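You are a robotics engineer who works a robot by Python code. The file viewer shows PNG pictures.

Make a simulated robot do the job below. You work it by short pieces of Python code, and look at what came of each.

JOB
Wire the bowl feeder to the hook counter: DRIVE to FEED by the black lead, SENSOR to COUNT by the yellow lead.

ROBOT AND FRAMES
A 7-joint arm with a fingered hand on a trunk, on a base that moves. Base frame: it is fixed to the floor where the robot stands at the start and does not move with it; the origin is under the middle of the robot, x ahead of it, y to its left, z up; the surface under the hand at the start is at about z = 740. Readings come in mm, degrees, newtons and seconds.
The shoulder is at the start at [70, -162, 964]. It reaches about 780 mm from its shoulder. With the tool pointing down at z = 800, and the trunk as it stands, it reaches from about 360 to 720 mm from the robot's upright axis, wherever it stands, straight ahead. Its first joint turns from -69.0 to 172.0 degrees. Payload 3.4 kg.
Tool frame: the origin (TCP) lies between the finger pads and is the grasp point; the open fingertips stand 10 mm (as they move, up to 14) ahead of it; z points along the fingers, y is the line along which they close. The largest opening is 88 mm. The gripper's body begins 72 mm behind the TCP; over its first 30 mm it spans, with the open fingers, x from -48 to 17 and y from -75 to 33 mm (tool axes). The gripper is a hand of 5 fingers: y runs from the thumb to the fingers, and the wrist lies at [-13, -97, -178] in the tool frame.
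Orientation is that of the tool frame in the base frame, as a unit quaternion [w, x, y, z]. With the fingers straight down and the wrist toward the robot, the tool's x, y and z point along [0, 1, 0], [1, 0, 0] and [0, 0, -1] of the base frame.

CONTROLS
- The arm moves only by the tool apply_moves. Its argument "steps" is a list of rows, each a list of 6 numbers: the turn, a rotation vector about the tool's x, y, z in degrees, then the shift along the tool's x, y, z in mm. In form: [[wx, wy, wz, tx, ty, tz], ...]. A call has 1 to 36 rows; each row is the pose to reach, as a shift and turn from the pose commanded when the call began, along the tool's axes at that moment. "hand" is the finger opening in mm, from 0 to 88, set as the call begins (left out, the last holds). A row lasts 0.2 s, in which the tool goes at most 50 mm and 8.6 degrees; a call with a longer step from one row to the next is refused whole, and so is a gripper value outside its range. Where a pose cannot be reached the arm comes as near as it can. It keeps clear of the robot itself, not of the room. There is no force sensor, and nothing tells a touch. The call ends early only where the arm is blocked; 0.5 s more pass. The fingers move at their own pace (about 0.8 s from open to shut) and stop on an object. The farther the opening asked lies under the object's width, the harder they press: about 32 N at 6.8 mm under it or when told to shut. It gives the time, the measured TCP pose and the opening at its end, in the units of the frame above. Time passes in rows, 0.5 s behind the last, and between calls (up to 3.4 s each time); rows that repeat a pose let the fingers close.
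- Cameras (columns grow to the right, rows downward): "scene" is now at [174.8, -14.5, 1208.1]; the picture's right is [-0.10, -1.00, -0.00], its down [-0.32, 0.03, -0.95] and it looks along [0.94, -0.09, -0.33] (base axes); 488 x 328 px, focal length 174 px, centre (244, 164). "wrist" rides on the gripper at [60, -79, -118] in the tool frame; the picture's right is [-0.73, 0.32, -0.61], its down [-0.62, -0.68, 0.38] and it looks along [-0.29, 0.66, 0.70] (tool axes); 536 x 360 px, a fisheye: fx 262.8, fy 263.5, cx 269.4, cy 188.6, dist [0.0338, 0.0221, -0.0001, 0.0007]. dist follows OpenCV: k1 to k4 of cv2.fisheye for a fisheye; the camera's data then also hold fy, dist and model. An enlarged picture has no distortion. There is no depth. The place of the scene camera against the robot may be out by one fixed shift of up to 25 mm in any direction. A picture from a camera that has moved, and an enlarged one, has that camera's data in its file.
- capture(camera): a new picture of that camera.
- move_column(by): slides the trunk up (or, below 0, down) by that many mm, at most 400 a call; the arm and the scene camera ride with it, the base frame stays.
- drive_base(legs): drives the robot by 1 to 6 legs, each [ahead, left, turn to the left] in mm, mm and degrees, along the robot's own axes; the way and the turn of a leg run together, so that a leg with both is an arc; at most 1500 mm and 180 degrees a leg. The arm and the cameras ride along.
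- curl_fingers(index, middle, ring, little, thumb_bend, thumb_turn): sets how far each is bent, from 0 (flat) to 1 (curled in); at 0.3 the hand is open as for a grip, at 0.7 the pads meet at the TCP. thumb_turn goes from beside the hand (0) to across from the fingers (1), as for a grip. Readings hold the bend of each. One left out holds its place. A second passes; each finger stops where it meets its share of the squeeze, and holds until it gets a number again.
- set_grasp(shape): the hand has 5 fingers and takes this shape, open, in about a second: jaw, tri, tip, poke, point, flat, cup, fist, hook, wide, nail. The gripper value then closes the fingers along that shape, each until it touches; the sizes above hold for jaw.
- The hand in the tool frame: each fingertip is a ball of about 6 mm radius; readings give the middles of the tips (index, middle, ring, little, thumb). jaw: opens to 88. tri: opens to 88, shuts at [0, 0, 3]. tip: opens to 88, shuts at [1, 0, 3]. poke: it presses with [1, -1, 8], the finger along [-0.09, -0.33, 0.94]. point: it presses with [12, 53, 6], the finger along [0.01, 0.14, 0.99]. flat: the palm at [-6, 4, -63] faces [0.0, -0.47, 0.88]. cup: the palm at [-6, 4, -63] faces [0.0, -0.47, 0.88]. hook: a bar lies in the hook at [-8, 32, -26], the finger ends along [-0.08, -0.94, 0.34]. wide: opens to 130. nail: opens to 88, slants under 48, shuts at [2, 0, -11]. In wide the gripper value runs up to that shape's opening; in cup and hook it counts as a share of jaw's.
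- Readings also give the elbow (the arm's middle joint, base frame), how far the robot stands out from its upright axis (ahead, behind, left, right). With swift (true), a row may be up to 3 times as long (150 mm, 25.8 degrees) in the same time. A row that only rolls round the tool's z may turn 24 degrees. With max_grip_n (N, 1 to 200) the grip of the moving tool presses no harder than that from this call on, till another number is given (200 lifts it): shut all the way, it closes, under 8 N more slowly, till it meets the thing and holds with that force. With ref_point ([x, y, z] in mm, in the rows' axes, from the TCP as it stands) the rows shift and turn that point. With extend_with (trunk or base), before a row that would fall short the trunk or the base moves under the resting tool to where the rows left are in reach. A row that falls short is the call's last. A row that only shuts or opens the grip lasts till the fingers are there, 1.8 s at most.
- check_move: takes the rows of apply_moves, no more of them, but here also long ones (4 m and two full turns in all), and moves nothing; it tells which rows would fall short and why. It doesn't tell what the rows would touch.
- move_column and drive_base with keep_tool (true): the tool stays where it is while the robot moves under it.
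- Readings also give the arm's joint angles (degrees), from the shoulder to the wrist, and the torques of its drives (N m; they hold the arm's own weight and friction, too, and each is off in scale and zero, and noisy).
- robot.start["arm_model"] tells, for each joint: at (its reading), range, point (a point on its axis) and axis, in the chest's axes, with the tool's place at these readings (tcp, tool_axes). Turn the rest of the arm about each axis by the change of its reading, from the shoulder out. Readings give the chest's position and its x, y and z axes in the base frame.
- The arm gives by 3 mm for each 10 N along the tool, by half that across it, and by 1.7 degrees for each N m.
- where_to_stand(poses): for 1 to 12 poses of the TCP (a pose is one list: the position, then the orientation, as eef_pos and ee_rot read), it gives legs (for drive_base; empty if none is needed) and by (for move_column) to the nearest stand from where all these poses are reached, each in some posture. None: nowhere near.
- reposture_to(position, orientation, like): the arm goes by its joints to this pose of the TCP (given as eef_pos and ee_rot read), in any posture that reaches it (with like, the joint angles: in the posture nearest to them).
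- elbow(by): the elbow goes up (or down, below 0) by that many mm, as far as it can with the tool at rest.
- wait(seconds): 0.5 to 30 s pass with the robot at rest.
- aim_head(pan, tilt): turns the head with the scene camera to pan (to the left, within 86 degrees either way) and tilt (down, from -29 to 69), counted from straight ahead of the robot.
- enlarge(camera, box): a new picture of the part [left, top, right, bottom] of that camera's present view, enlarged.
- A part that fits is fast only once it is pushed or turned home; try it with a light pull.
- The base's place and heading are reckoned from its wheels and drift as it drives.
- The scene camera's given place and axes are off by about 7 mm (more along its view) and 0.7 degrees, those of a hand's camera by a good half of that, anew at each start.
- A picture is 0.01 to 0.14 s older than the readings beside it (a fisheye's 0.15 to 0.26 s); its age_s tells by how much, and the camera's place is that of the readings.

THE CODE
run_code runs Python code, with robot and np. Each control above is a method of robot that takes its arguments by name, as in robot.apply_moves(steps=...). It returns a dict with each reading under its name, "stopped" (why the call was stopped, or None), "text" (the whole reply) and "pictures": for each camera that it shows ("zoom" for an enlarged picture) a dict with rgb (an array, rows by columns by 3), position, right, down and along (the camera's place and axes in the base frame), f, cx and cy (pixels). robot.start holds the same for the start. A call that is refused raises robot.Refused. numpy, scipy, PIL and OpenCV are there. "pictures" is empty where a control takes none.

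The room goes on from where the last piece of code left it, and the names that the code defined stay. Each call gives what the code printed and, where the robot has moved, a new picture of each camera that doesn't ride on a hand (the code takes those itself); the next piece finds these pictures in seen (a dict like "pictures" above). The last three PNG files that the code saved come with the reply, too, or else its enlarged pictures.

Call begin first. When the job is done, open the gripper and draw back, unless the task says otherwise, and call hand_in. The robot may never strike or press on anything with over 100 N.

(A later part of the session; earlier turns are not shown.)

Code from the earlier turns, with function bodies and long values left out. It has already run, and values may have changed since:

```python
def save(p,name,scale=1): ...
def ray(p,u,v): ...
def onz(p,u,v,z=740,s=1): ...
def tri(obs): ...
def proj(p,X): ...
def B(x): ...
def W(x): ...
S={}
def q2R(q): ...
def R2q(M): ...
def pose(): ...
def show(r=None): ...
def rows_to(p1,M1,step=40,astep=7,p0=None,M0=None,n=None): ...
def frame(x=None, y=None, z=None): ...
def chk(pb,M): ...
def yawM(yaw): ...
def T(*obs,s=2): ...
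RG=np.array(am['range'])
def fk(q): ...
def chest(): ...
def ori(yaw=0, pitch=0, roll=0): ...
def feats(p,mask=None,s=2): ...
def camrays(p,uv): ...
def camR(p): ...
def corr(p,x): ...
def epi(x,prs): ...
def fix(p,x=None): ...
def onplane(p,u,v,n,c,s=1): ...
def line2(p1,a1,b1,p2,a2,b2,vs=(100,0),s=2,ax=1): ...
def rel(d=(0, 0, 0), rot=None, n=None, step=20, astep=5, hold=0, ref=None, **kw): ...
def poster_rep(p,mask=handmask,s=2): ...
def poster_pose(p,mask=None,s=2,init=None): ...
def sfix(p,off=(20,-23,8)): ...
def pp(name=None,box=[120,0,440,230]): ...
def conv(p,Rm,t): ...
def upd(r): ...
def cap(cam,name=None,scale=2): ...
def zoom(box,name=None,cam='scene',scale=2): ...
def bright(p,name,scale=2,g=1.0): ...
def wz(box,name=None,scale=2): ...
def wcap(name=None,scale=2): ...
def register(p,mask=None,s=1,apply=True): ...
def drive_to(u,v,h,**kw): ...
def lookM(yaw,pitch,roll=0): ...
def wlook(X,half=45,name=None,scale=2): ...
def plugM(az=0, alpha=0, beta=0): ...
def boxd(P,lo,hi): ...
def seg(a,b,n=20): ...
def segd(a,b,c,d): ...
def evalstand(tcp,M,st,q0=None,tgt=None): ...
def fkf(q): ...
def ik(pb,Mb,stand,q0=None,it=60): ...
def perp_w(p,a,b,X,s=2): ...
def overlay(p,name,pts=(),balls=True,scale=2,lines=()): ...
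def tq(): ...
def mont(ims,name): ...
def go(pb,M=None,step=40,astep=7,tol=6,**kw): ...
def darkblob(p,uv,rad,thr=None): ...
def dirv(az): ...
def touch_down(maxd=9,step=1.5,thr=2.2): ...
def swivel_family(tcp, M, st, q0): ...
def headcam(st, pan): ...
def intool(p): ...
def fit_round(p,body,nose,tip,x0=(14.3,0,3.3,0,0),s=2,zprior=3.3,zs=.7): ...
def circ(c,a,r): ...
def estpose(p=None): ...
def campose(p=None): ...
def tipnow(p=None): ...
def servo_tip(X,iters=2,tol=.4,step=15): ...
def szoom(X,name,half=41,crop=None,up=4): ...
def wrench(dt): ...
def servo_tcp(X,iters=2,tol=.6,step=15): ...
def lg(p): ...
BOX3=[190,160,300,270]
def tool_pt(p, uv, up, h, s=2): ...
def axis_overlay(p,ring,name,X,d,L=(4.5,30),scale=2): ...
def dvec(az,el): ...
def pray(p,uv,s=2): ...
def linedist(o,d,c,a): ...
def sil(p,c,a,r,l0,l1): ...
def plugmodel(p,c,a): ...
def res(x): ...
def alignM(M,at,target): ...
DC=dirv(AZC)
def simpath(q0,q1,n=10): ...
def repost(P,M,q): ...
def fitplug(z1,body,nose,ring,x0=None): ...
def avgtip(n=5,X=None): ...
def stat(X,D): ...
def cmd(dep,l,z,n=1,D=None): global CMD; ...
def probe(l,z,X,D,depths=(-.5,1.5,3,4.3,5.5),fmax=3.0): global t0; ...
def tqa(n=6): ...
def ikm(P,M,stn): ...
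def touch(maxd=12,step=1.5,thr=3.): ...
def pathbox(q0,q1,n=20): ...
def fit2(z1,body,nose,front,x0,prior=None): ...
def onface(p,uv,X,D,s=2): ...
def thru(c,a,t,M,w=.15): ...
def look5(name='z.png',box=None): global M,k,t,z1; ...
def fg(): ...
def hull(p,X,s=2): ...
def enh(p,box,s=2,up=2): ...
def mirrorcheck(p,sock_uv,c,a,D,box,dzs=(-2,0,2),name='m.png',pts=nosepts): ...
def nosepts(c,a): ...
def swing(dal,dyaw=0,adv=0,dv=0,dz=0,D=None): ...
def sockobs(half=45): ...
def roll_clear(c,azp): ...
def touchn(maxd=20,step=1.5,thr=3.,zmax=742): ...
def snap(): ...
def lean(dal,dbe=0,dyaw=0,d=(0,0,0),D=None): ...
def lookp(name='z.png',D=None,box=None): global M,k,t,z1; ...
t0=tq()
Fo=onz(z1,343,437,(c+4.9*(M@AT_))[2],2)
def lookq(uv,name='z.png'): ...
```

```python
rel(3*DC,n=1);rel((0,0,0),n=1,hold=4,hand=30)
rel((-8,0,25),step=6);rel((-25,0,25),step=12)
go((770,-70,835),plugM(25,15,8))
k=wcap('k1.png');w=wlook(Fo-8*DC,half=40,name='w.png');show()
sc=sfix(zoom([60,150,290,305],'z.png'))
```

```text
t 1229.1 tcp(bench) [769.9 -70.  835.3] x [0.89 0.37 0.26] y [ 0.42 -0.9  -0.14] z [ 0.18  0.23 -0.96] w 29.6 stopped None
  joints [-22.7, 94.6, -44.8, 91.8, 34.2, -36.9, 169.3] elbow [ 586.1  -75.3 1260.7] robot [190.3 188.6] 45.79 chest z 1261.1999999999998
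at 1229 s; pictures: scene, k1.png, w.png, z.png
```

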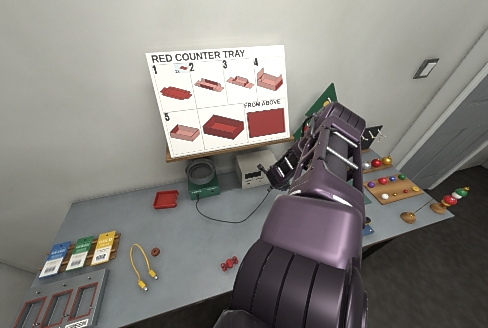

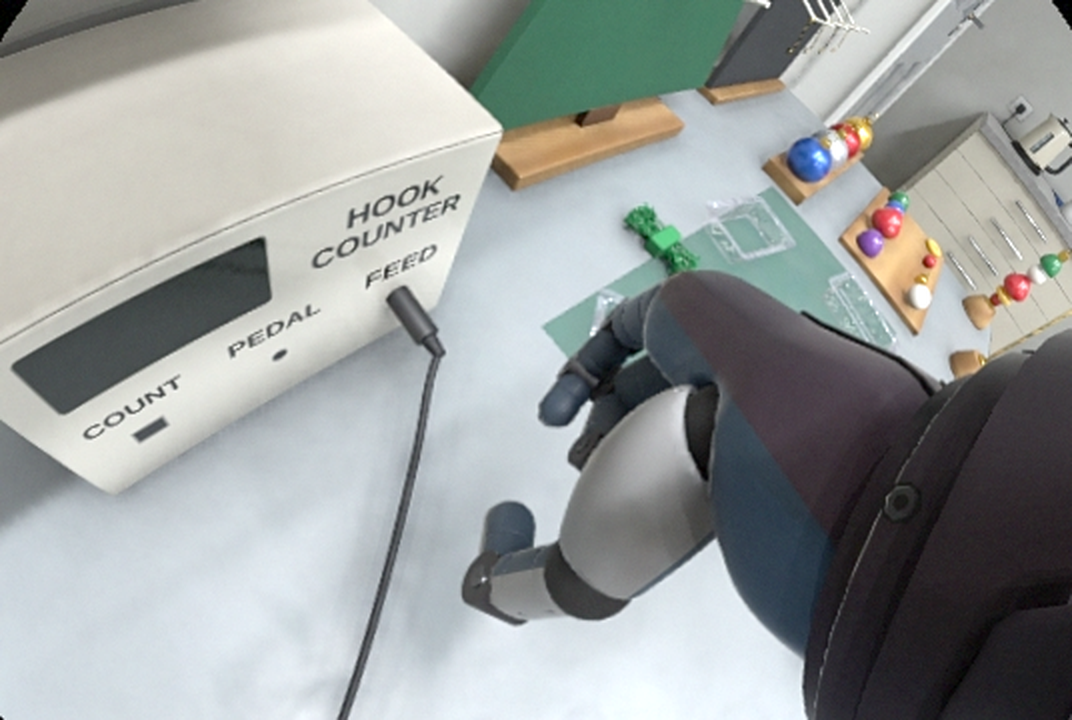

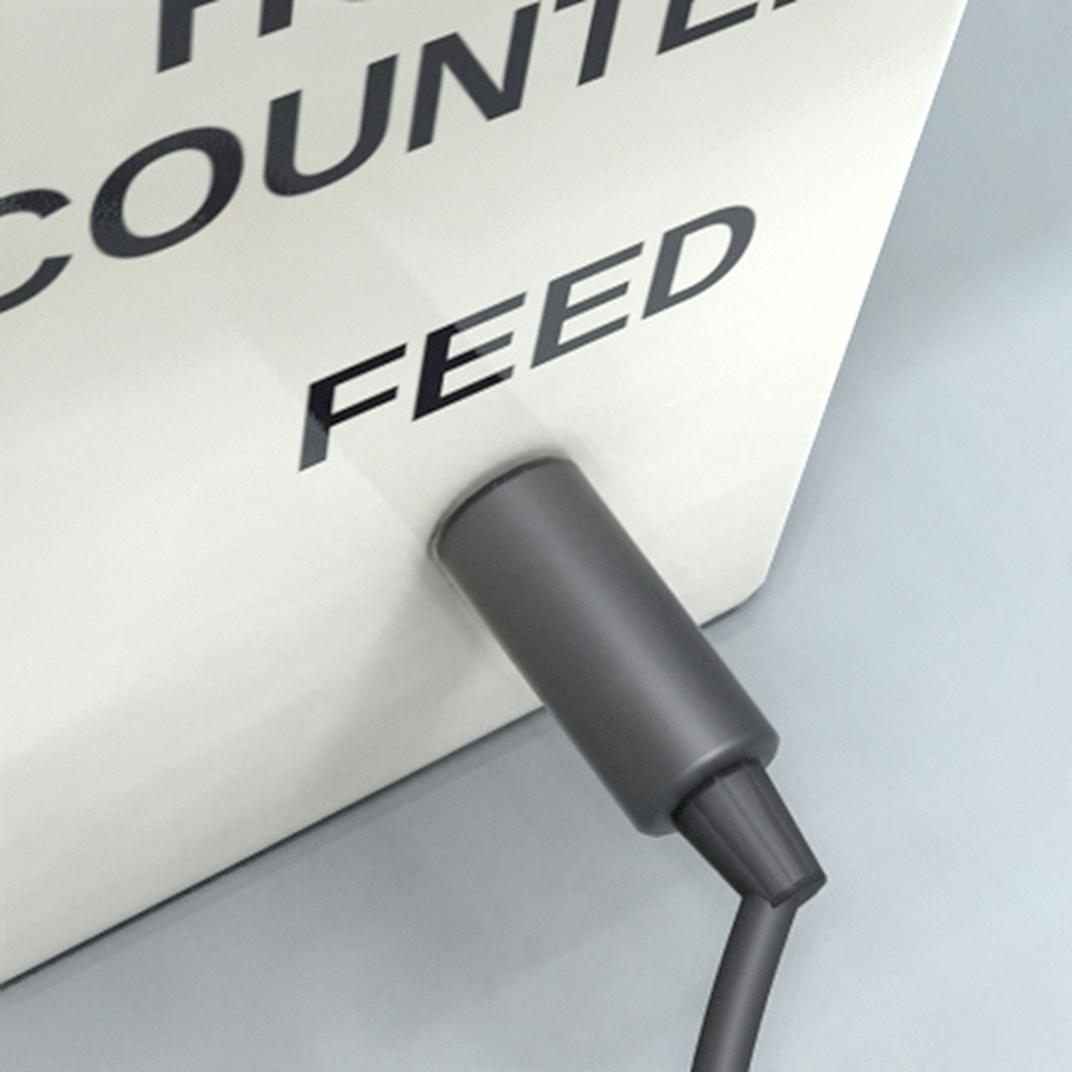

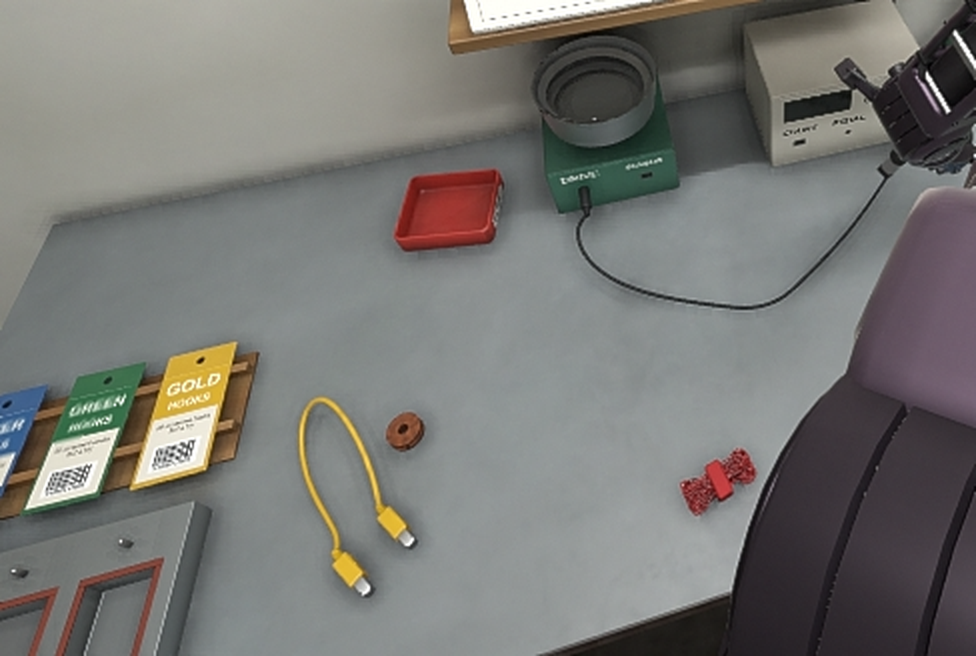

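```python
for nm,uv in dict(Y1=(350,570),Y1n=(365,590),Y2=(394,523),Y2n=(408,541),apex=(320,398),bob=(405,431),bow=(718,481),nest=(205,505),rack=(235,459),sens=(646,175),drv=(584,191),bapex=(750,307)).items(): print(nm,onz(sc,*uv,781 if nm in('sens','drv') else 750,2).round(0))
for cz in (1130,1260):
  for az in (40,130,180,220):
    qq,e,pts,m=ikm((585,450,751),plugM(az,0,0),(190.3,188.6,45.8,cz));print(cz,az,round(e,1),round(m,1),qq.round(0),pts[3].round(0))
```

```text
Y1 [564. 501. 750.]
Y1n [547. 488. 750.]
Y2 [590. 471. 750.]
Y2n [574. 458. 750.]
apex [714. 549. 750.]
bob [664. 469. 750.]
bow [555. 202. 750.]
nest [644. 628. 750.]
rack [677. 613. 750.]
sens [870. 222. 781.]
drv [866. 291. 781.]
bapex [704. 141. 750.]
1130 40 0.0 0.1 [  93.    3. -141.   83.   96.  -77.  172.] [ 569.  350. 1124.]
1130 130 0.0 14.6 [  83.   34. -127.  114.   25.  -66.  115.] [ 649.  210. 1083.]
1130 180 0.0 13.4 [  89.   41. -134.  106.   25.  -21.   69.] [ 660.  172. 1108.]
1130 220 488.6 0.0 [ 170.  129. -147.  141. -133.   81.  138.] [526. -53. 946.]
1260 40 0.0 3.4 [  66.    1. -132.   53.   79.  -78.  163.] [ 534.  336. 1119.]
1260 130 0.0 24.3 [  61.   28. -121.   89.   11.  -57.  115.] [ 611.  213. 1111.]
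1260 180 0.0 12.8 [  70.   31. -134.   82.  -15.  -14.  106.] [ 630.  210. 1147.]
1260 220 471.7 0.0 [  71.   20. -143.   55.  164.  -41.  172.] [ 608.  259. 1143.]
at 1229 s; pictures: none, as the robot has not moved
```

```python
def track(poses,stn,q0,n=5):
    q=np.array(q0,float);worst=99;err=0;prev=None;out=[]
    for P,az,al,be in poses:
        cur=np.r_[P,az,al,be].astype(float)
        if prev is None:
            q,e,pts,m=ik(cur[:3],plugM(*cur[3:]),stn,q)
        else:
            for s in np.linspace(0,1,n+1)[1:]:
                x=prev+(cur-prev)*s;q,e,pts,m=ik(x[:3],plugM(*x[3:]),stn,q,it=14);err=max(err,e);worst=min(worst,m)
        err=max(err,e);worst=min(worst,m);prev=cur;out.append((round(float(e)),round(float(m))))
    return out,q
qs=[50,80,-110,100,20,-30,110]
for stn in [(190,189,45,1260),(190,300,45,1260),(150,400,45,1260),(100,495,45,1260),(100,495,20,1260),(150,400,70,1260),(150,400,70,1130),(100,495,45,1130),(100,600,20,1200),(150,600,0,1200)]:
    o1,q=track([((583,450,760),130,0,0),((583,450,751),220,0,0),((640,430,1100),150,0,0),((720,230,1100),60,0,0),((720,230,760),10,0,0)],stn,qs)
    o2,q=track([((583,450,760),100,0,0),((583,450,751),40,0,0),((640,430,1100),90,0,0),((720,230,1100),150,0,0),((720,230,760),190,0,0)],stn,qs)
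    print(stn,'fwd',o1,'rev',o2)
```

```text
(190, 189, 45, 1260) fwd [(0, 21), (0, 9), (0, 9), (95, 0), (0, 4)] rev [(0, 6), (0, 0), (0, 8), (0, 19), (0, 13)]
(190, 300, 45, 1260) fwd [(0, 21), (0, 15), (0, 8), (184, 0), (0, 4)] rev [(0, 0), (36, 0), (0, 2), (0, 10), (0, 0)]
(150, 400, 45, 1260) fwd [(0, 34), (0, 46), (136, 0), (386, 0), (564, 0)] rev [(0, 10), (22, 0), (86, 0), (0, 10), (5, 3)]
(100, 495, 45, 1260) fwd [(0, 45), (255, 0), (184, 0), (0, 4), (281, 0)] rev [(0, 27), (7, 0), (0, 4), (0, 9), (74, 7)]
(100, 495, 20, 1260) fwd [(0, 39), (0, 21), (0, 3), (405, 0), (407, 0)] rev [(0, 28), (18, 0), (0, 12), (0, 15), (81, 3)]
(150, 400, 70, 1260) fwd [(0, 26), (69, 0), (169, 0), (0, 1), (0, 11)] rev [(0, 11), (31, 0), (31, 0), (0, 7), (30, 0)]
(150, 400, 70, 1130) fwd [(0, 9), (4, 0), (299, 0), (676, 0), (36, 0)] rev [(0, 4), (90, 0), (1, 0), (1, 0), (0, 5)]
(100, 495, 45, 1130) fwd [(0, 21), (0, 1), (9, 0), (112, 0), (175, 0)] rev [(0, 15), (50, 0), (23, 0), (16, 0), (53, 3)]
(100, 600, 20, 1200) fwd [(0, 36), (0, 17), (0, 15), (294, 0), (444, 0)] rev [(0, 35), (21, 0), (0, 1), (85, 0), (91, 0)]
(150, 600, 0, 1200) fwd [(0, 32), (0, 12), (0, 12), (358, 0), (403, 0)] rev [(0, 30), (25, 0), (0, 20), (10, 0), (81, 0)]
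at 1229 s; pictures: none, as the robot has not moved
```

```python
go((720,0,880),plugM(60,5,8));print(S['joint angles'])
upd(robot.set_grasp(shape='tri'))
go((680,150,880),plugM(100,0,8),hand=24,max_grip_n=12);print(S['joint angles'])
go((600,380,860),plugM(100,0,10));print(S['joint angles'])
go((590,420,815),plugM(100,0,10));show()
k=wcap('k1.png')
```

```text
[-16.7, 106.0, -52.6, 112.6, 18.7, -36.9, 154.9]
[-19.0, 88.6, -26.6, 124.1, 23.2, -54.9, 101.1]
[66.2, 44.6, -105.4, 112.9, 34.8, -81.0, 119.1]
t 1236.8 tcp(bench) [587.4 418.6 815.1] x [-0.17  0.98 -0.  ] y [ 0.97  0.17 -0.18] z [-0.17 -0.03 -0.98] w 23.4 stopped None
  joints [70.4, 32.7, -116.9, 101.3, 37.7, -73.1, 126.9] elbow [ 636.6  210.2 1158. ] robot [190.4 188.7] 45.79 chest z 1258.7999999999997
at 1237 s; pictures: scene, k1.png
```

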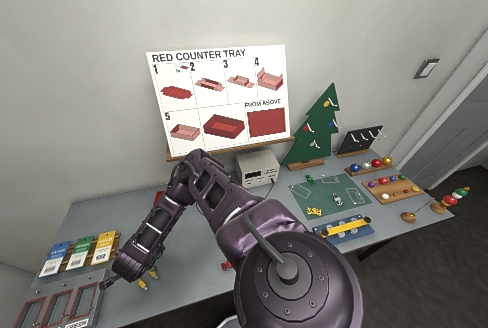

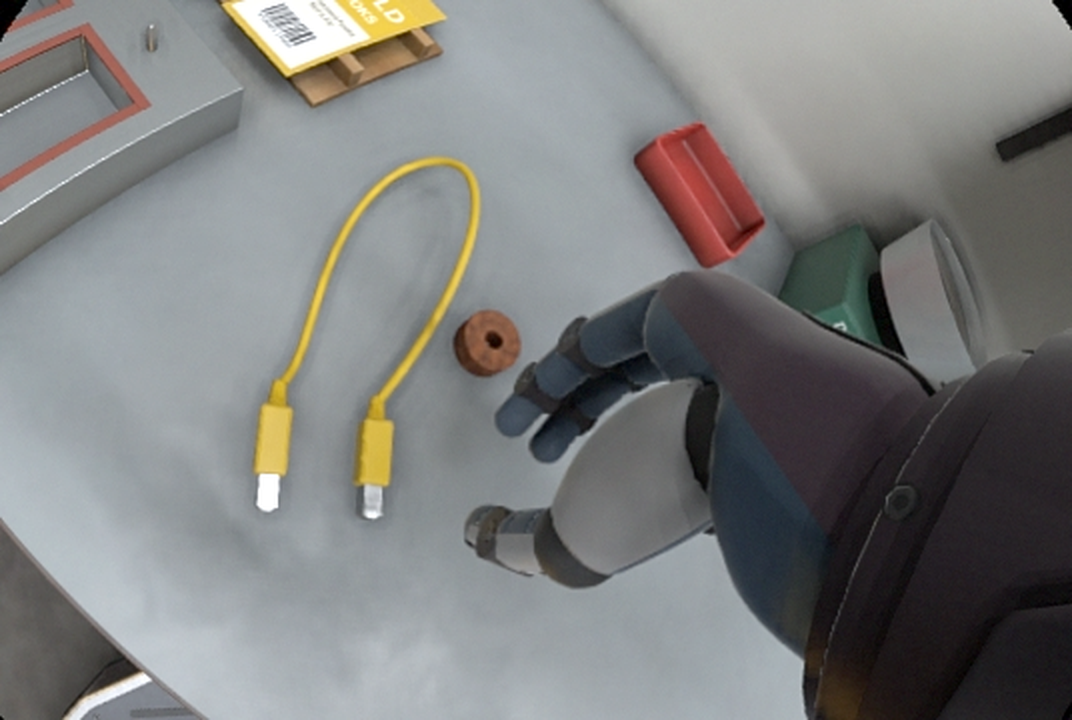

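```python
z1=wz([110,175,220,285],'z.png')
for nm,uv in dict(Y2r=(377,422),Y2f=(373,484),Y1r=(277,407),Y1f=(270,474),bob=(490,340)).items(): print(nm,onz(k,*uv,757,2).round(1))
print('apex',onz(k,447,160,745,2),onz(k,447,160,760,2),'nest corner',onz(k,237,128,741,2),'rack',onz(k,312,104,741,2),onz(k,443,52,741,2))
```

```text
Y2r [588.5 456.9 757. ]
Y2f [570.6 441.5 757. ]
Y1r [563.7 486.1 757. ]
Y1f [545.5 470.4 757. ]
bob [652.4 448.6 757. ]
apex [713. 532. 745.] [699.1 527.5 760. ] nest corner [632.1 601.4 741. ] rack [673. 596. 741.] [773.5 597.3 741. ]
at 1237 s; pictures: z.png
```

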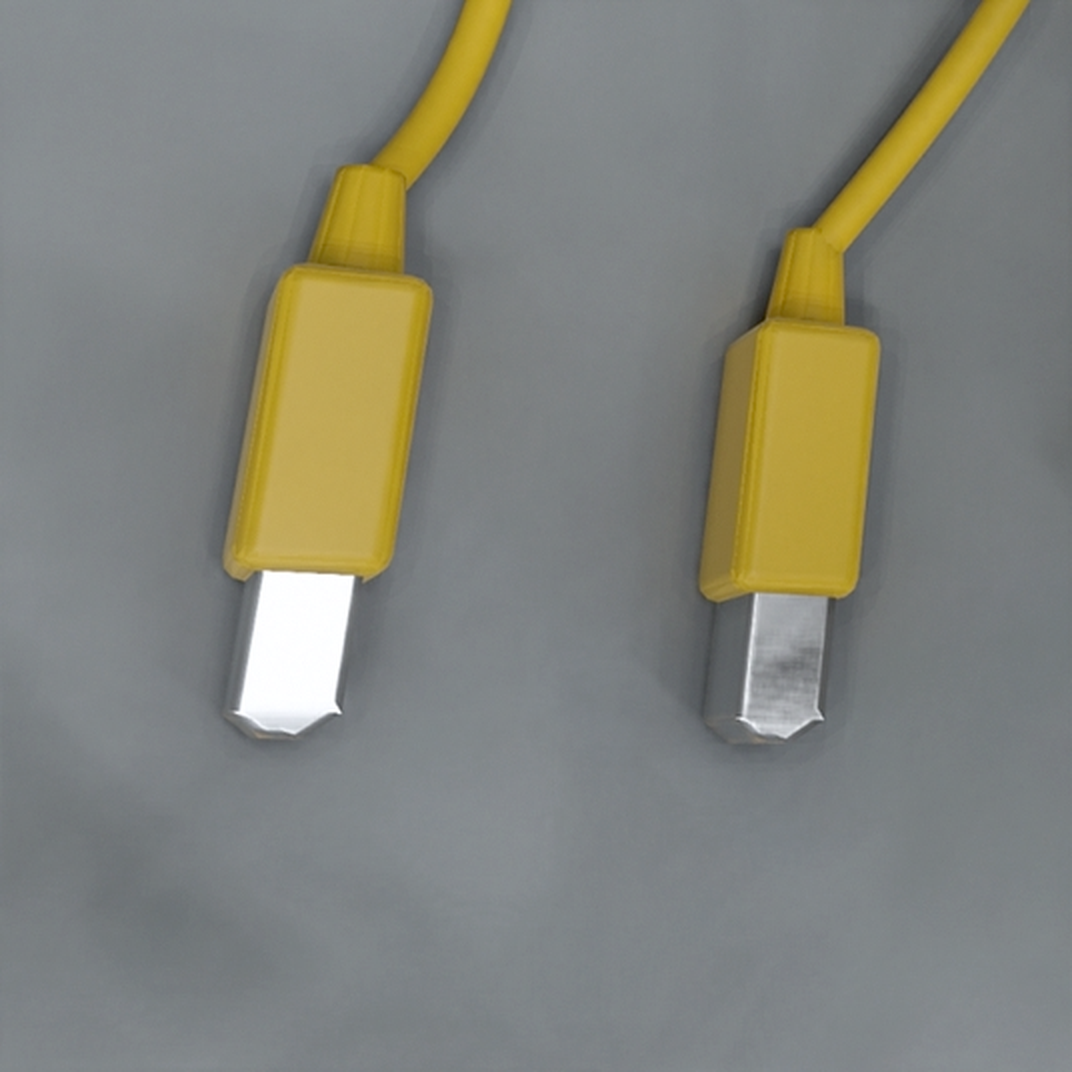

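```python
a=onz(z1,820,325,757,2);b=onz(z1,795,590,757,2);print(a,b,np.degrees(np.arctan2(*(b-a)[[1,0]])))
c=(a+b)/2;Mg=plugM(46,0,8)
qq,e,_,m=ik(np.r_[c[:2],753],Mg,(190.3,188.6,45.8,S['chest position'][2]));print(qq.round(0),e,m)
go(np.r_[c[:2],790],plugM(70,0,8));print(S['joint angles'])
go(np.r_[c[:2],775],Mg,hand=22);servo_tcp(np.r_[c[:2],772]);show()
k=wcap();overlay(k,'k1.png',[a,b])
```

```text
[589.8 456.8 757. ] [571.1 440.7 757. ] -139.36001357254247
[  68.    9. -126.   66.   71.  -73.  163.] 1.9895196601282805e-13 7.6007427101666
[70.4, 17.4, -121.4, 83.2, 54.3, -77.0, 150.9]
tcp [580.1 447.6 771.4] err [-0.4 -1.1 -0.6] q [69.5, 11.8, -123.3, 71.8, 68.9, -77.0, 164.9]
t 1241.9 tcp(bench) [579.7 447.1 772.4] x [0.7  0.72 0.01] y [ 0.71 -0.69 -0.14] z [-0.1   0.1  -0.99] w 22.2 stopped None
  joints [69.5, 11.8, -123.3, 71.8, 68.9, -77.0, 164.9] elbow [ 580.3  303.9 1136.9] robot [190.3 188.6] 45.79 chest z 1258.5999999999997
at 1242 s; pictures: scene, k1.png
```

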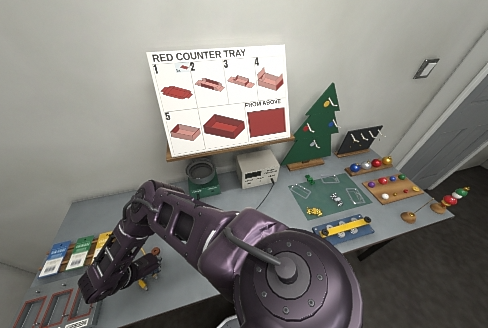

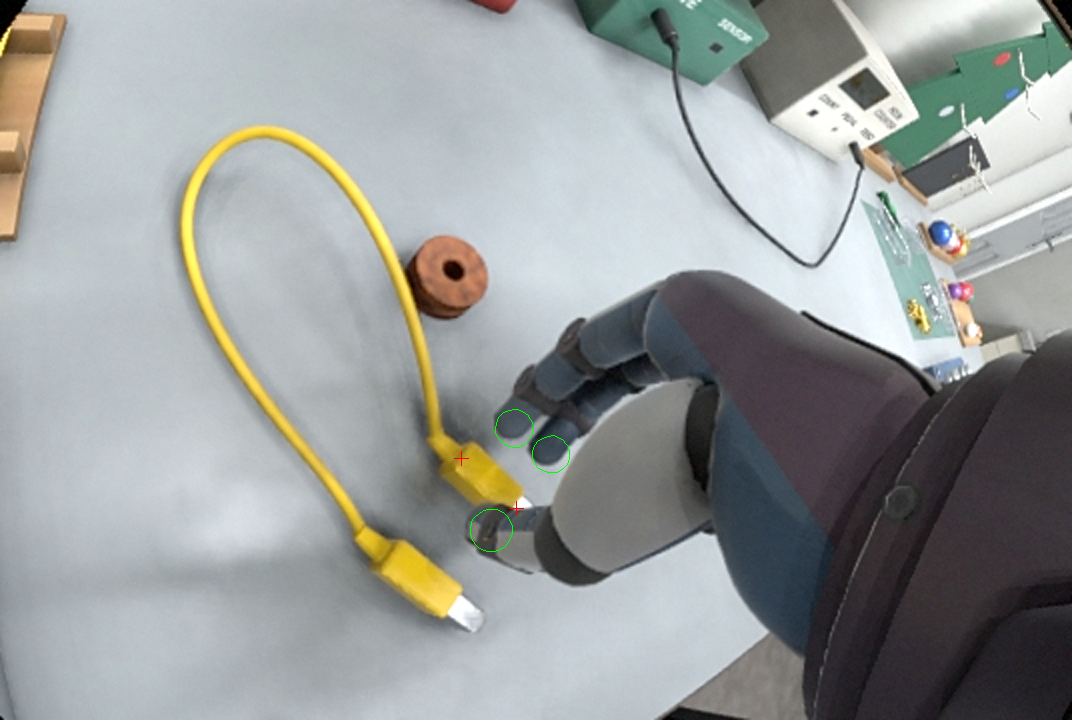

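```python
t0=tq();rel((1,0,-12),step=4);print(wrench(tq()-t0).round(1));rel((0,0,753-pose()[0][2]),step=3);print(wrench(tq()-t0).round(1),pose()[0])
rel((0,0,0),n=1,hold=5,hand=0,max_grip_n=12);fg()
rel((0,3,30),step=6);fg()
k=wcap('k1.png');z1=wz(BOX3,'z.png')
```

```text
[ 0.8 -0.6 -0.3]
[ 0.8  0.  -0.6] [579.7 449.6 752.5]
[9.7, 7.8, 3.6] [-7.0, 8.6, 2.4] [0.2, -11.0, 2.9] 5.5 [66.5, 10.3, -123.3, 66.5, 68.0, -75.2, 163.0]
[9.7, 7.8, 3.6] [-7.0, 8.6, 2.4] [0.2, -11.0, 2.9] 5.1 [70.7, 12.0, -123.3, 72.8, 69.7, -77.6, 164.9]
at 1248 s; pictures: scene, k1.png, z.png
```

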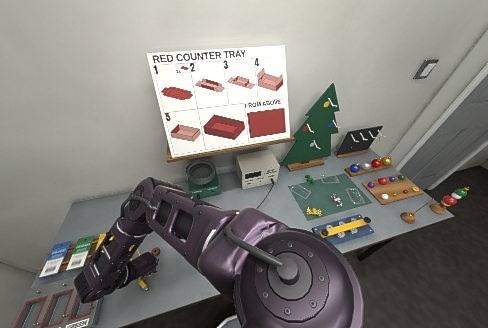

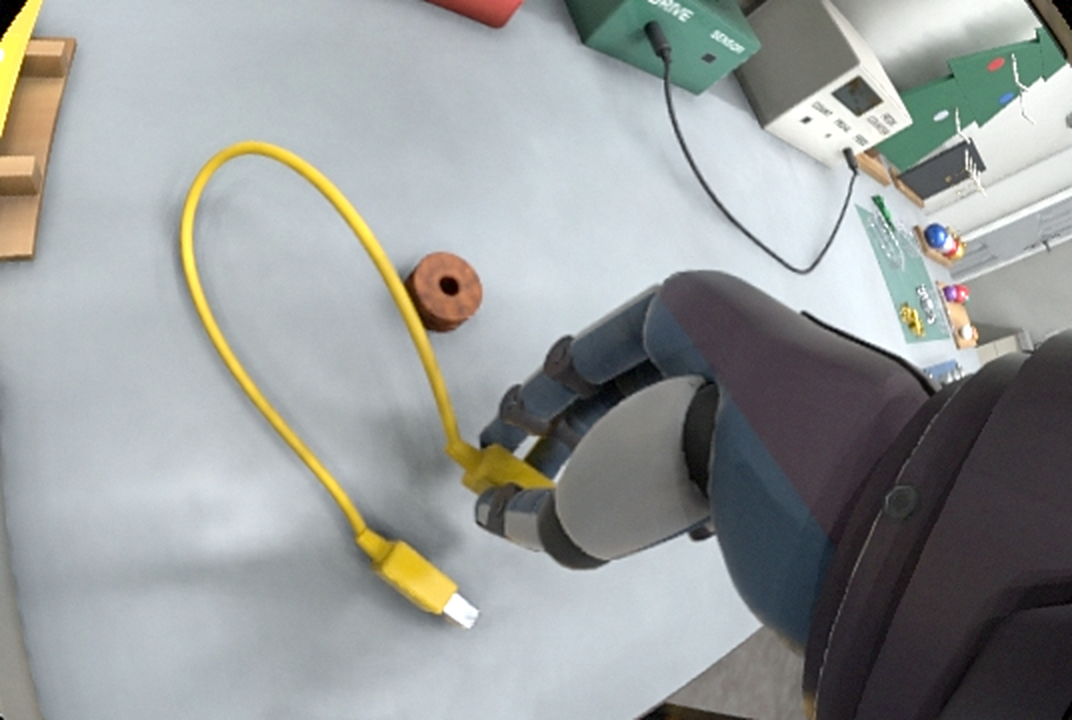

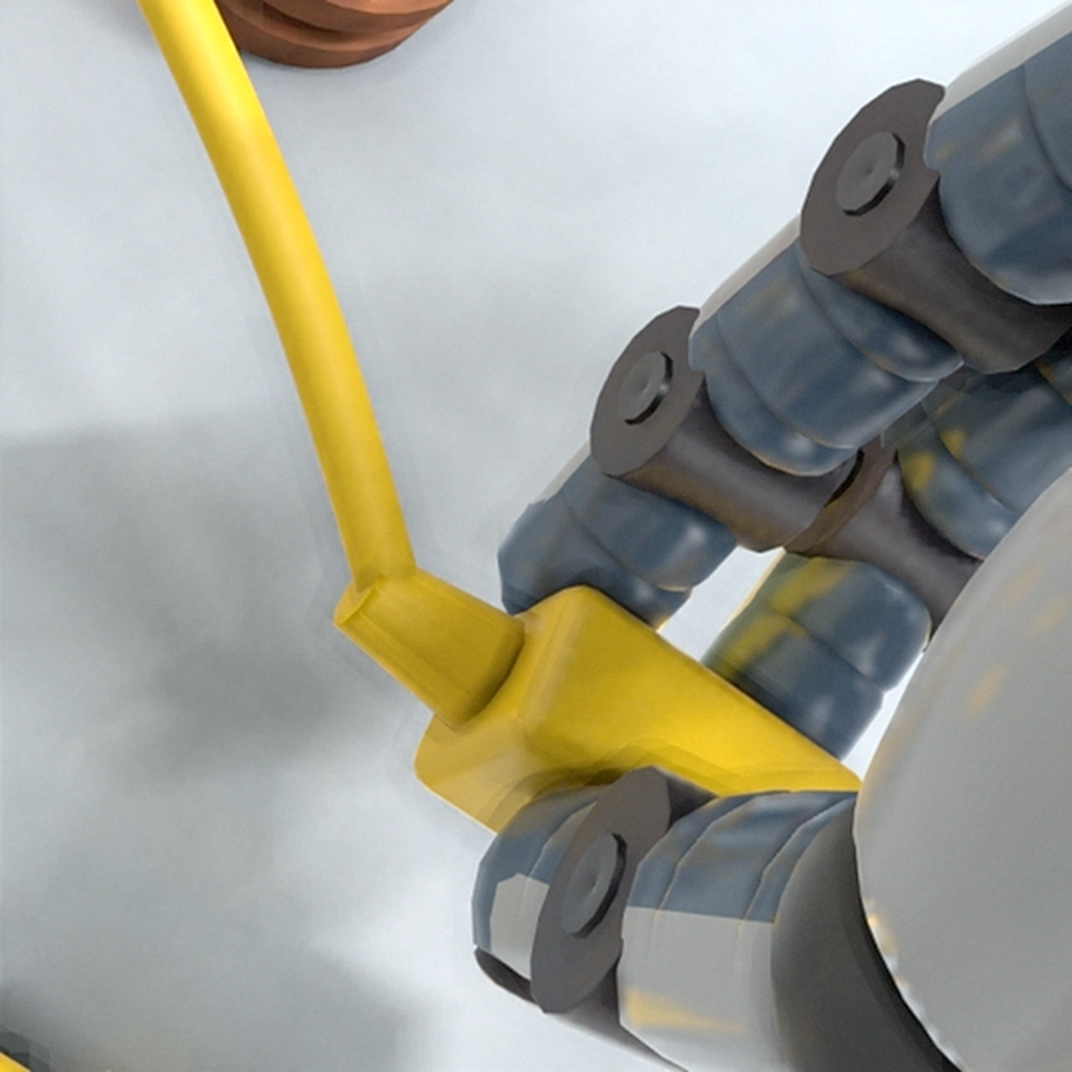

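```python
import inspect
show()
p=wcap()
from PIL import Image
Image.fromarray(p['rgb']).resize((1072,720)).save('w.png')
```

```text
t 1248.3 tcp(bench) [580.6 450.8 783.3] x [0.7  0.72 0.01] y [ 0.71 -0.69 -0.14] z [-0.1   0.1  -0.99] w 5.1 stopped None
  joints [70.7, 11.9, -123.3, 72.8, 69.7, -77.6, 164.8] elbow [ 581.7  306.2 1147.6] robot [190.3 188.6] 45.79 chest z 1262.1999999999998
at 1249 s; pictures: scene, w.png
```

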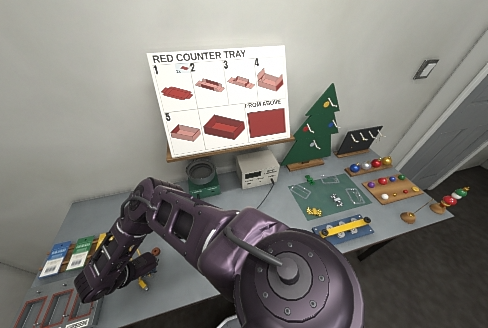

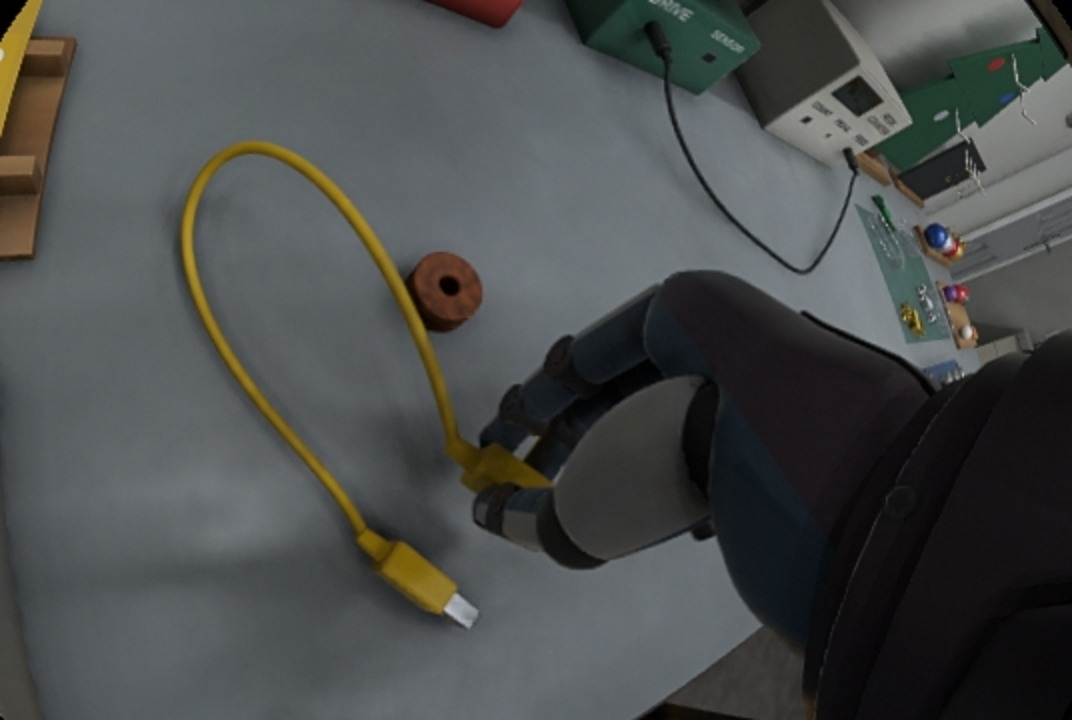

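```python
go((595,478,880),plugM(50,0,8),step=15)
show()
p=wcap('w.png')
```

```text
t 1250.7 tcp(bench) [596.3 478.  878.2] x [ 0.64  0.76 -0.  ] y [ 0.76 -0.64 -0.14] z [-0.11  0.09 -0.99] w 5.0 stopped None
  joints [86.8, 12.6, -126.1, 82.2, 80.5, -80.3, 160.7] elbow [ 594.7  313.  1223.6] robot [190.3 188.6] 45.79 chest z 1258.0999999999997
at 1251 s; pictures: scene, w.png
```

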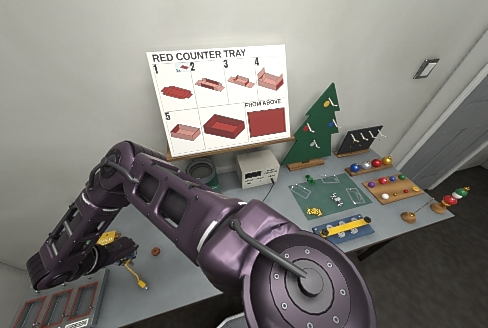

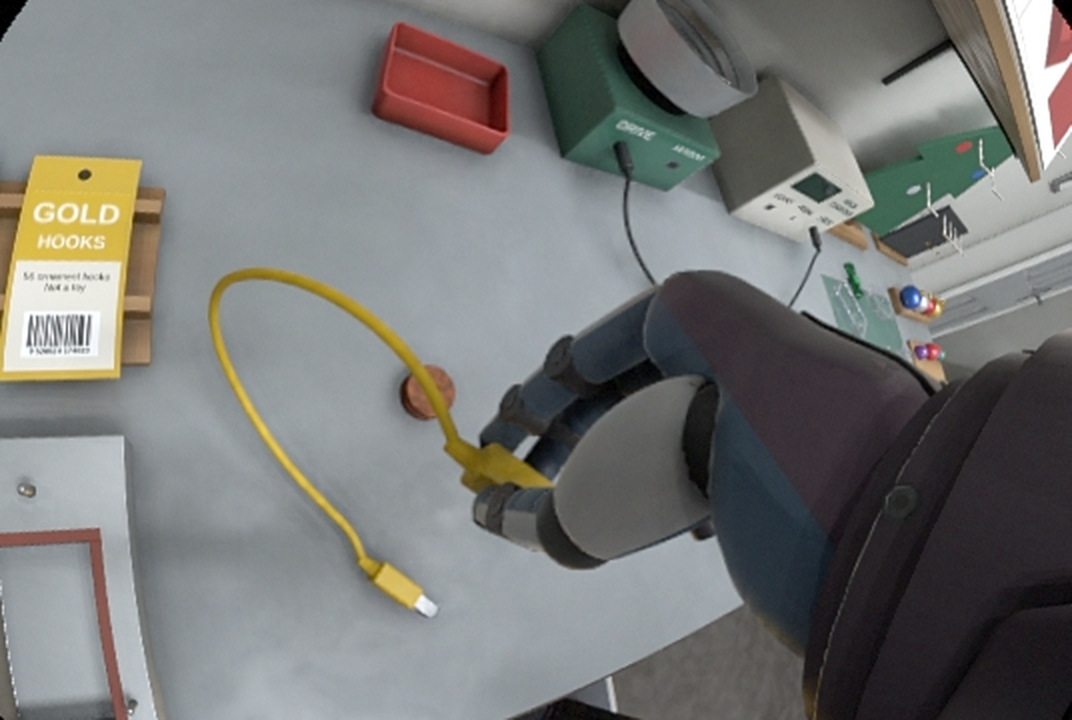

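```python
go((600,480,1000),plugM(60,0,8),step=15)
show()
p=wcap('w1.png')
go((610,470,1110),plugM(75,0,8),step=15)
show()
p=wcap('w.png')
```

```text
t 1253.5 tcp(bench) [ 598.2  478.7 1001.2] x [0.5  0.86 0.01] y [ 0.86 -0.5  -0.14] z [-0.12  0.08 -0.99] w 5.1 stopped None
  joints [111.7, 11.9, -136.0, 97.3, 94.3, -73.6, 152.9] elbow [ 589.5  308.3 1353.7] robot [190.3 188.6] 45.79 chest z 1260.1999999999998
t 1256.5 tcp(bench) [ 608.8  469.9 1109.4] x [0.26 0.97 0.  ] y [ 0.96 -0.26 -0.14] z [-0.13  0.04 -0.99] w 5.1 stopped None
  joints [128.3, 17.6, -134.9, 104.5, 98.7, -74.2, 133.1] elbow [ 579.5  251.6 1431.2] robot [190.3 188.6] 45.79 chest z 1261.8999999999999
at 1258 s; pictures: scene, w1.png, w.png
```

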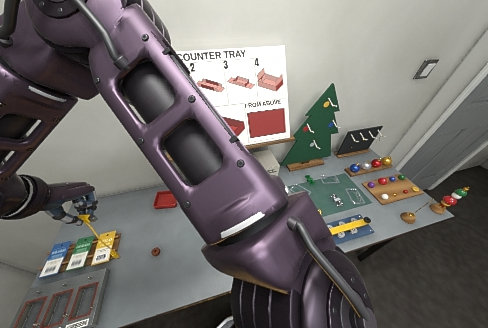

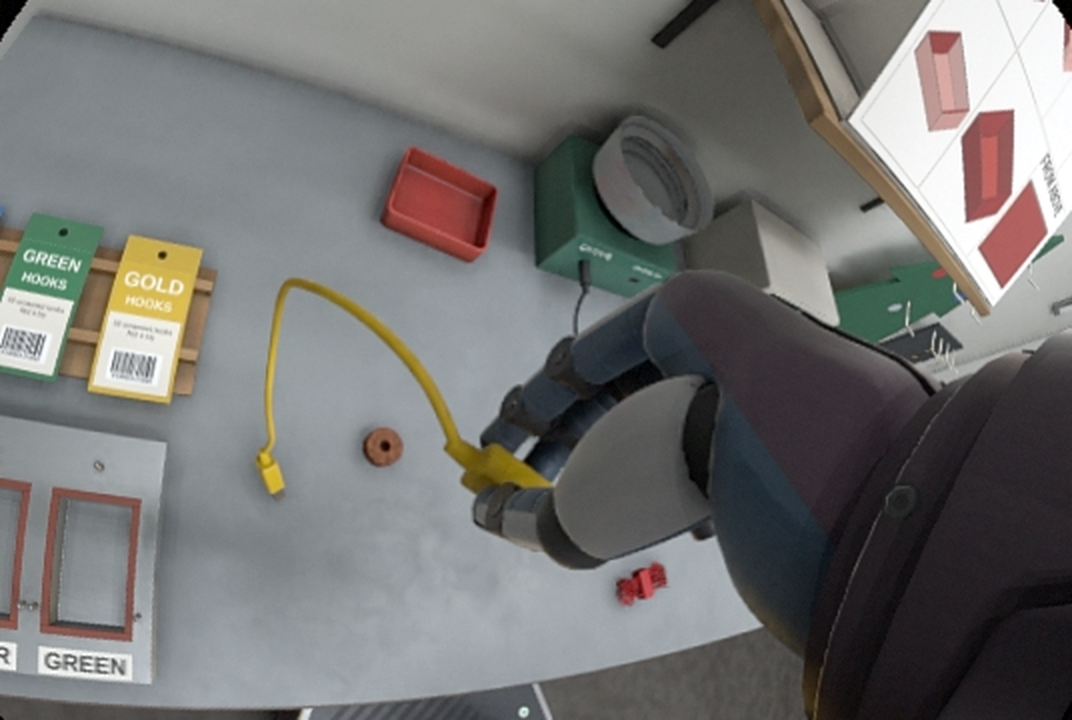

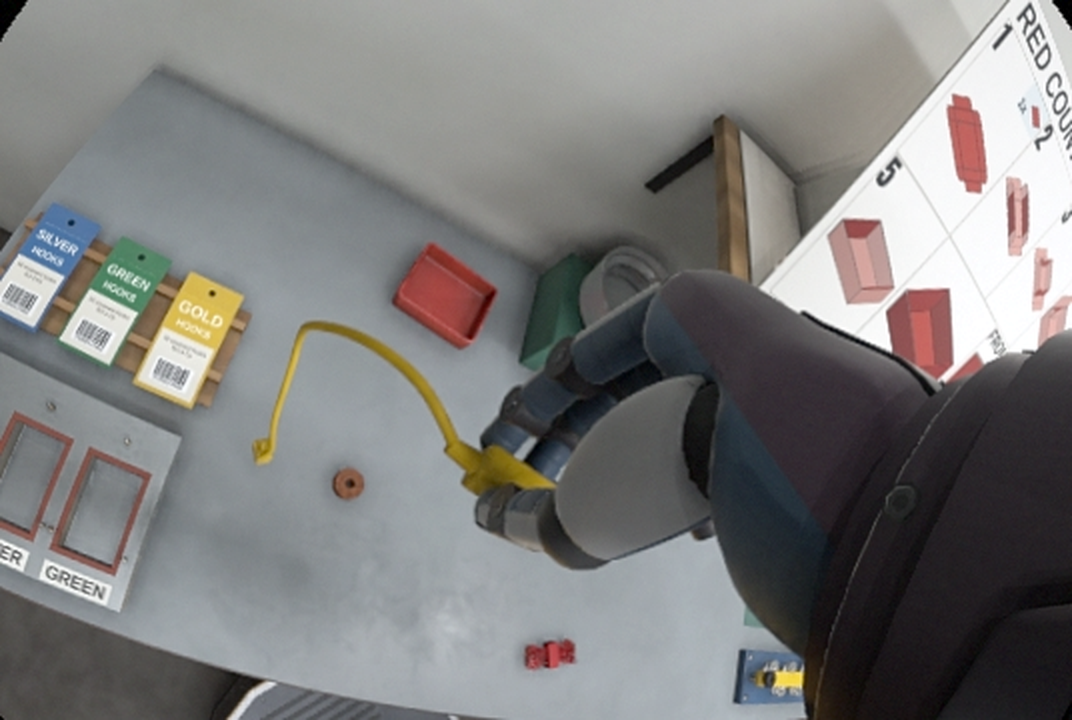

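```python
upd(robot.aim_head(pan=-15,tilt=40))
sc=sfix(cap('scene'));save(sc,'s.png',2)
pw=wcap('w.png')
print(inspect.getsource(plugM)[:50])
```

```text
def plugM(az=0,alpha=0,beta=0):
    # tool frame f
at 1262 s; pictures: scene, s.png, w.png
```

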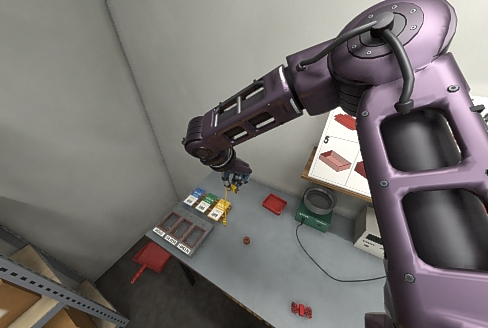

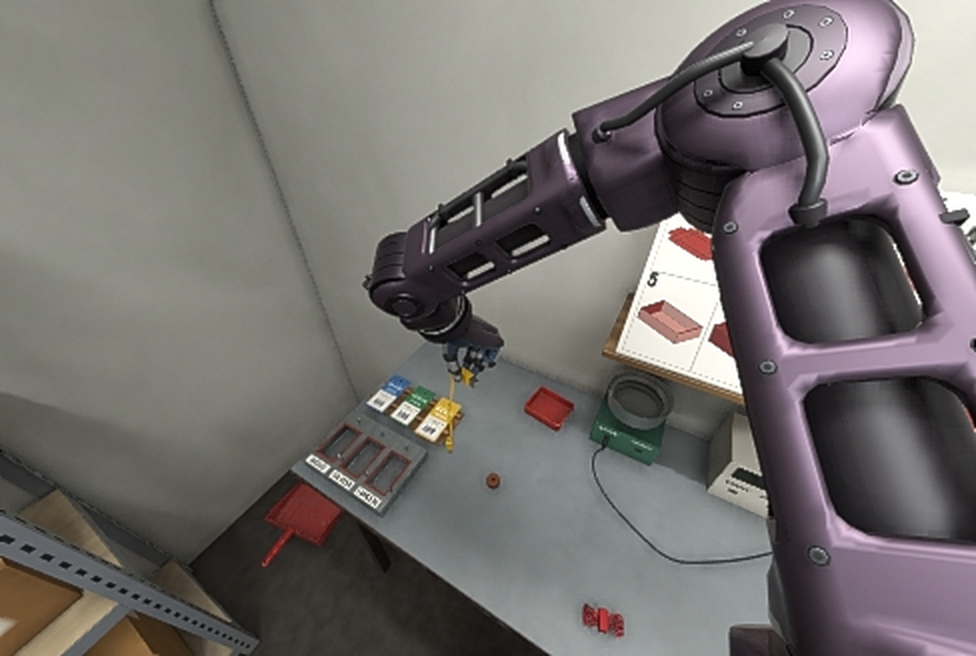

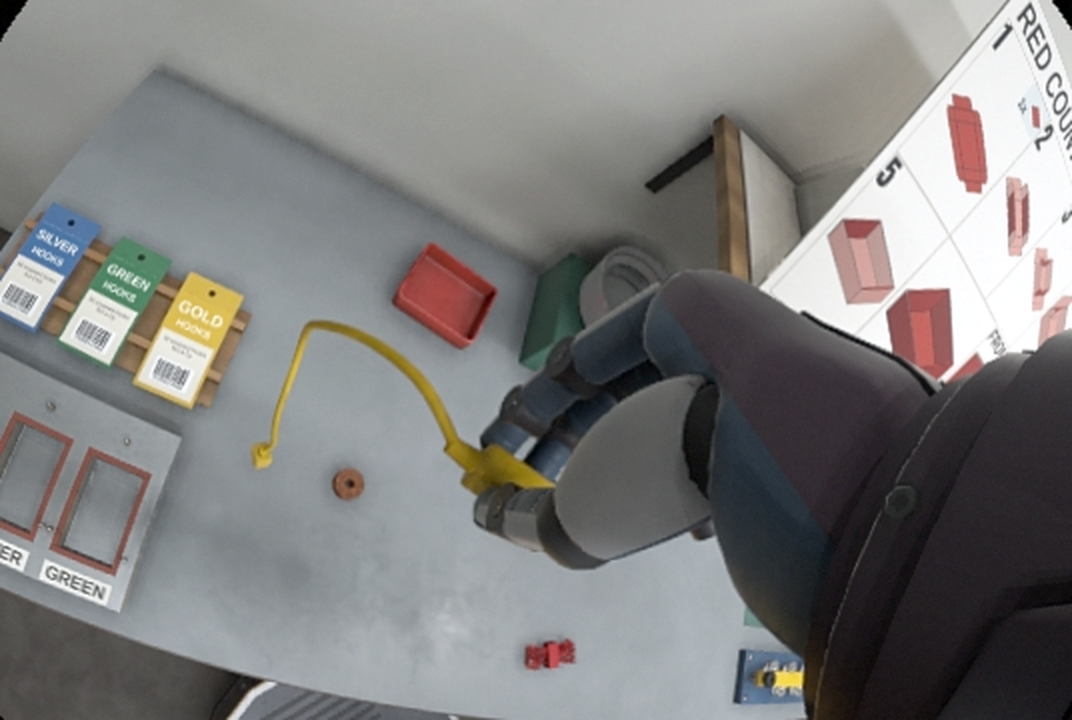

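```python
print('Y1',T((sc,449,445),(pw,262,455)))
print('tcp',pose()[0])
for uv in [(597,455),(597,480),(620,515),(650,545),(680,561),(720,560),(765,553)]:
    print(onz(sc,*uv,743,2).round(0))
print('bobbin',onz(sc,492,481,750,2),onz(pw,348,484,755,2))
print('bow',onz(sc,603,620,748,2),onz(pw,551,654,748,2))
stn=(190.3,188.6,45.8,1260)
```

```text
Y1 (array([629.5, 533.9, 865.7]), [1.1, 1.1])
tcp [ 609.2  469.8 1109. ]
[836. 283. 743.]
[779. 265. 743.]
[733. 205. 743.]
[708. 143. 743.]
[709.  91. 743.]
[748.  29. 743.]
[803. -41. 743.]
bobbin [659.5 455.5 750. ] [654.5 446.4 755. ]
bow [554.4 186.4 748. ] [547.2 176.5 748. ]
at 1262 s; pictures: none, as the robot has not moved
```

```python
z=wlook(np.array([629.5,533.9,865.7]),20,'z.png')
q0=S['joint angles']
path=[((610,470,1110),75,0,8),((680,330,1080),85,0,8),((725,215,1050),90,0,8),((725,215,1010),90,0,8),((650,200,950),100,0,8),((640,120,880),140,0,8),((720,90,810),175,0,8),((765,85,755),180,0,8)]
out,q=track(path,stn,q0);print(out,q.round(0))
for i in range(1,len(path)+1):
    out,q=track(path[:i],stn,q0);print(path[i-1],out[-1],q.round(0), ik(np.array(path[i-1][0],float),plugM(*path[i-1][1:]),stn,q,it=3)[2][[3,-1]].round(0).tolist())
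print(RG.T)
```

```text
[(0, 9), (0, 5), (7, 0), (0, 4), (0, 6), (0, 20), (0, 13), (0, 18)] [  23.   67.  -69.   50.  146.  -42. -104.]
((610, 470, 1110), 75, 0, 8) (0, 9) [ 130.   17. -137.  104.  100.  -72.  132.] [[574.0, 255.0, 1437.0], [564.0, 469.0, 1251.0]]
((680, 330, 1080), 85, 0, 8) (0, 5) [ 131.   52. -140.  124.   74.  -76.  119.] [[637.0, 86.0, 1378.0], [635.0, 321.0, 1221.0]]
((725, 215, 1050), 90, 0, 8) (7, 0) [ 126.   86. -132.  126.   59.  -81.   89.] [[605.0, -54.0, 1271.0], [681.0, 203.0, 1191.0]]
((725, 215, 1010), 90, 0, 8) (0, 4) [ 109.   85. -123.  125.   53.  -77.   93.] [[609.0, -49.0, 1262.0], [681.0, 202.0, 1151.0]]
((650, 200, 950), 100, 0, 8) (0, 6) [  89.   88. -121.  138.   34.  -71.  100.] [[597.0, -65.0, 1245.0], [608.0, 180.0, 1091.0]]
((640, 120, 880), 140, 0, 8) (0, 20) [  67.  101. -119.  124.   24.  -25.   60.] [[549.0, -114.0, 1261.0], [621.0, 78.0, 1021.0]]
((720, 90, 810), 175, 0, 8) (0, 13) [ 36.  84. -91.  82. 151. -23. -95.] [[595.0, -61.0, 1213.0], [729.0, 45.0, 951.0]]
((765, 85, 755), 180, 0, 8) (0, 18) [  23.   67.  -69.   50.  146.  -42. -104.] [[596.0, -18.0, 1132.0], [778.0, 41.0, 896.0]]
[[ -66.  -23. -147.    2. -164.  -81. -172.]
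 [ 170.  147.  147.  144.  164.   81.  172.]]
at 1262 s; pictures: z.png
```

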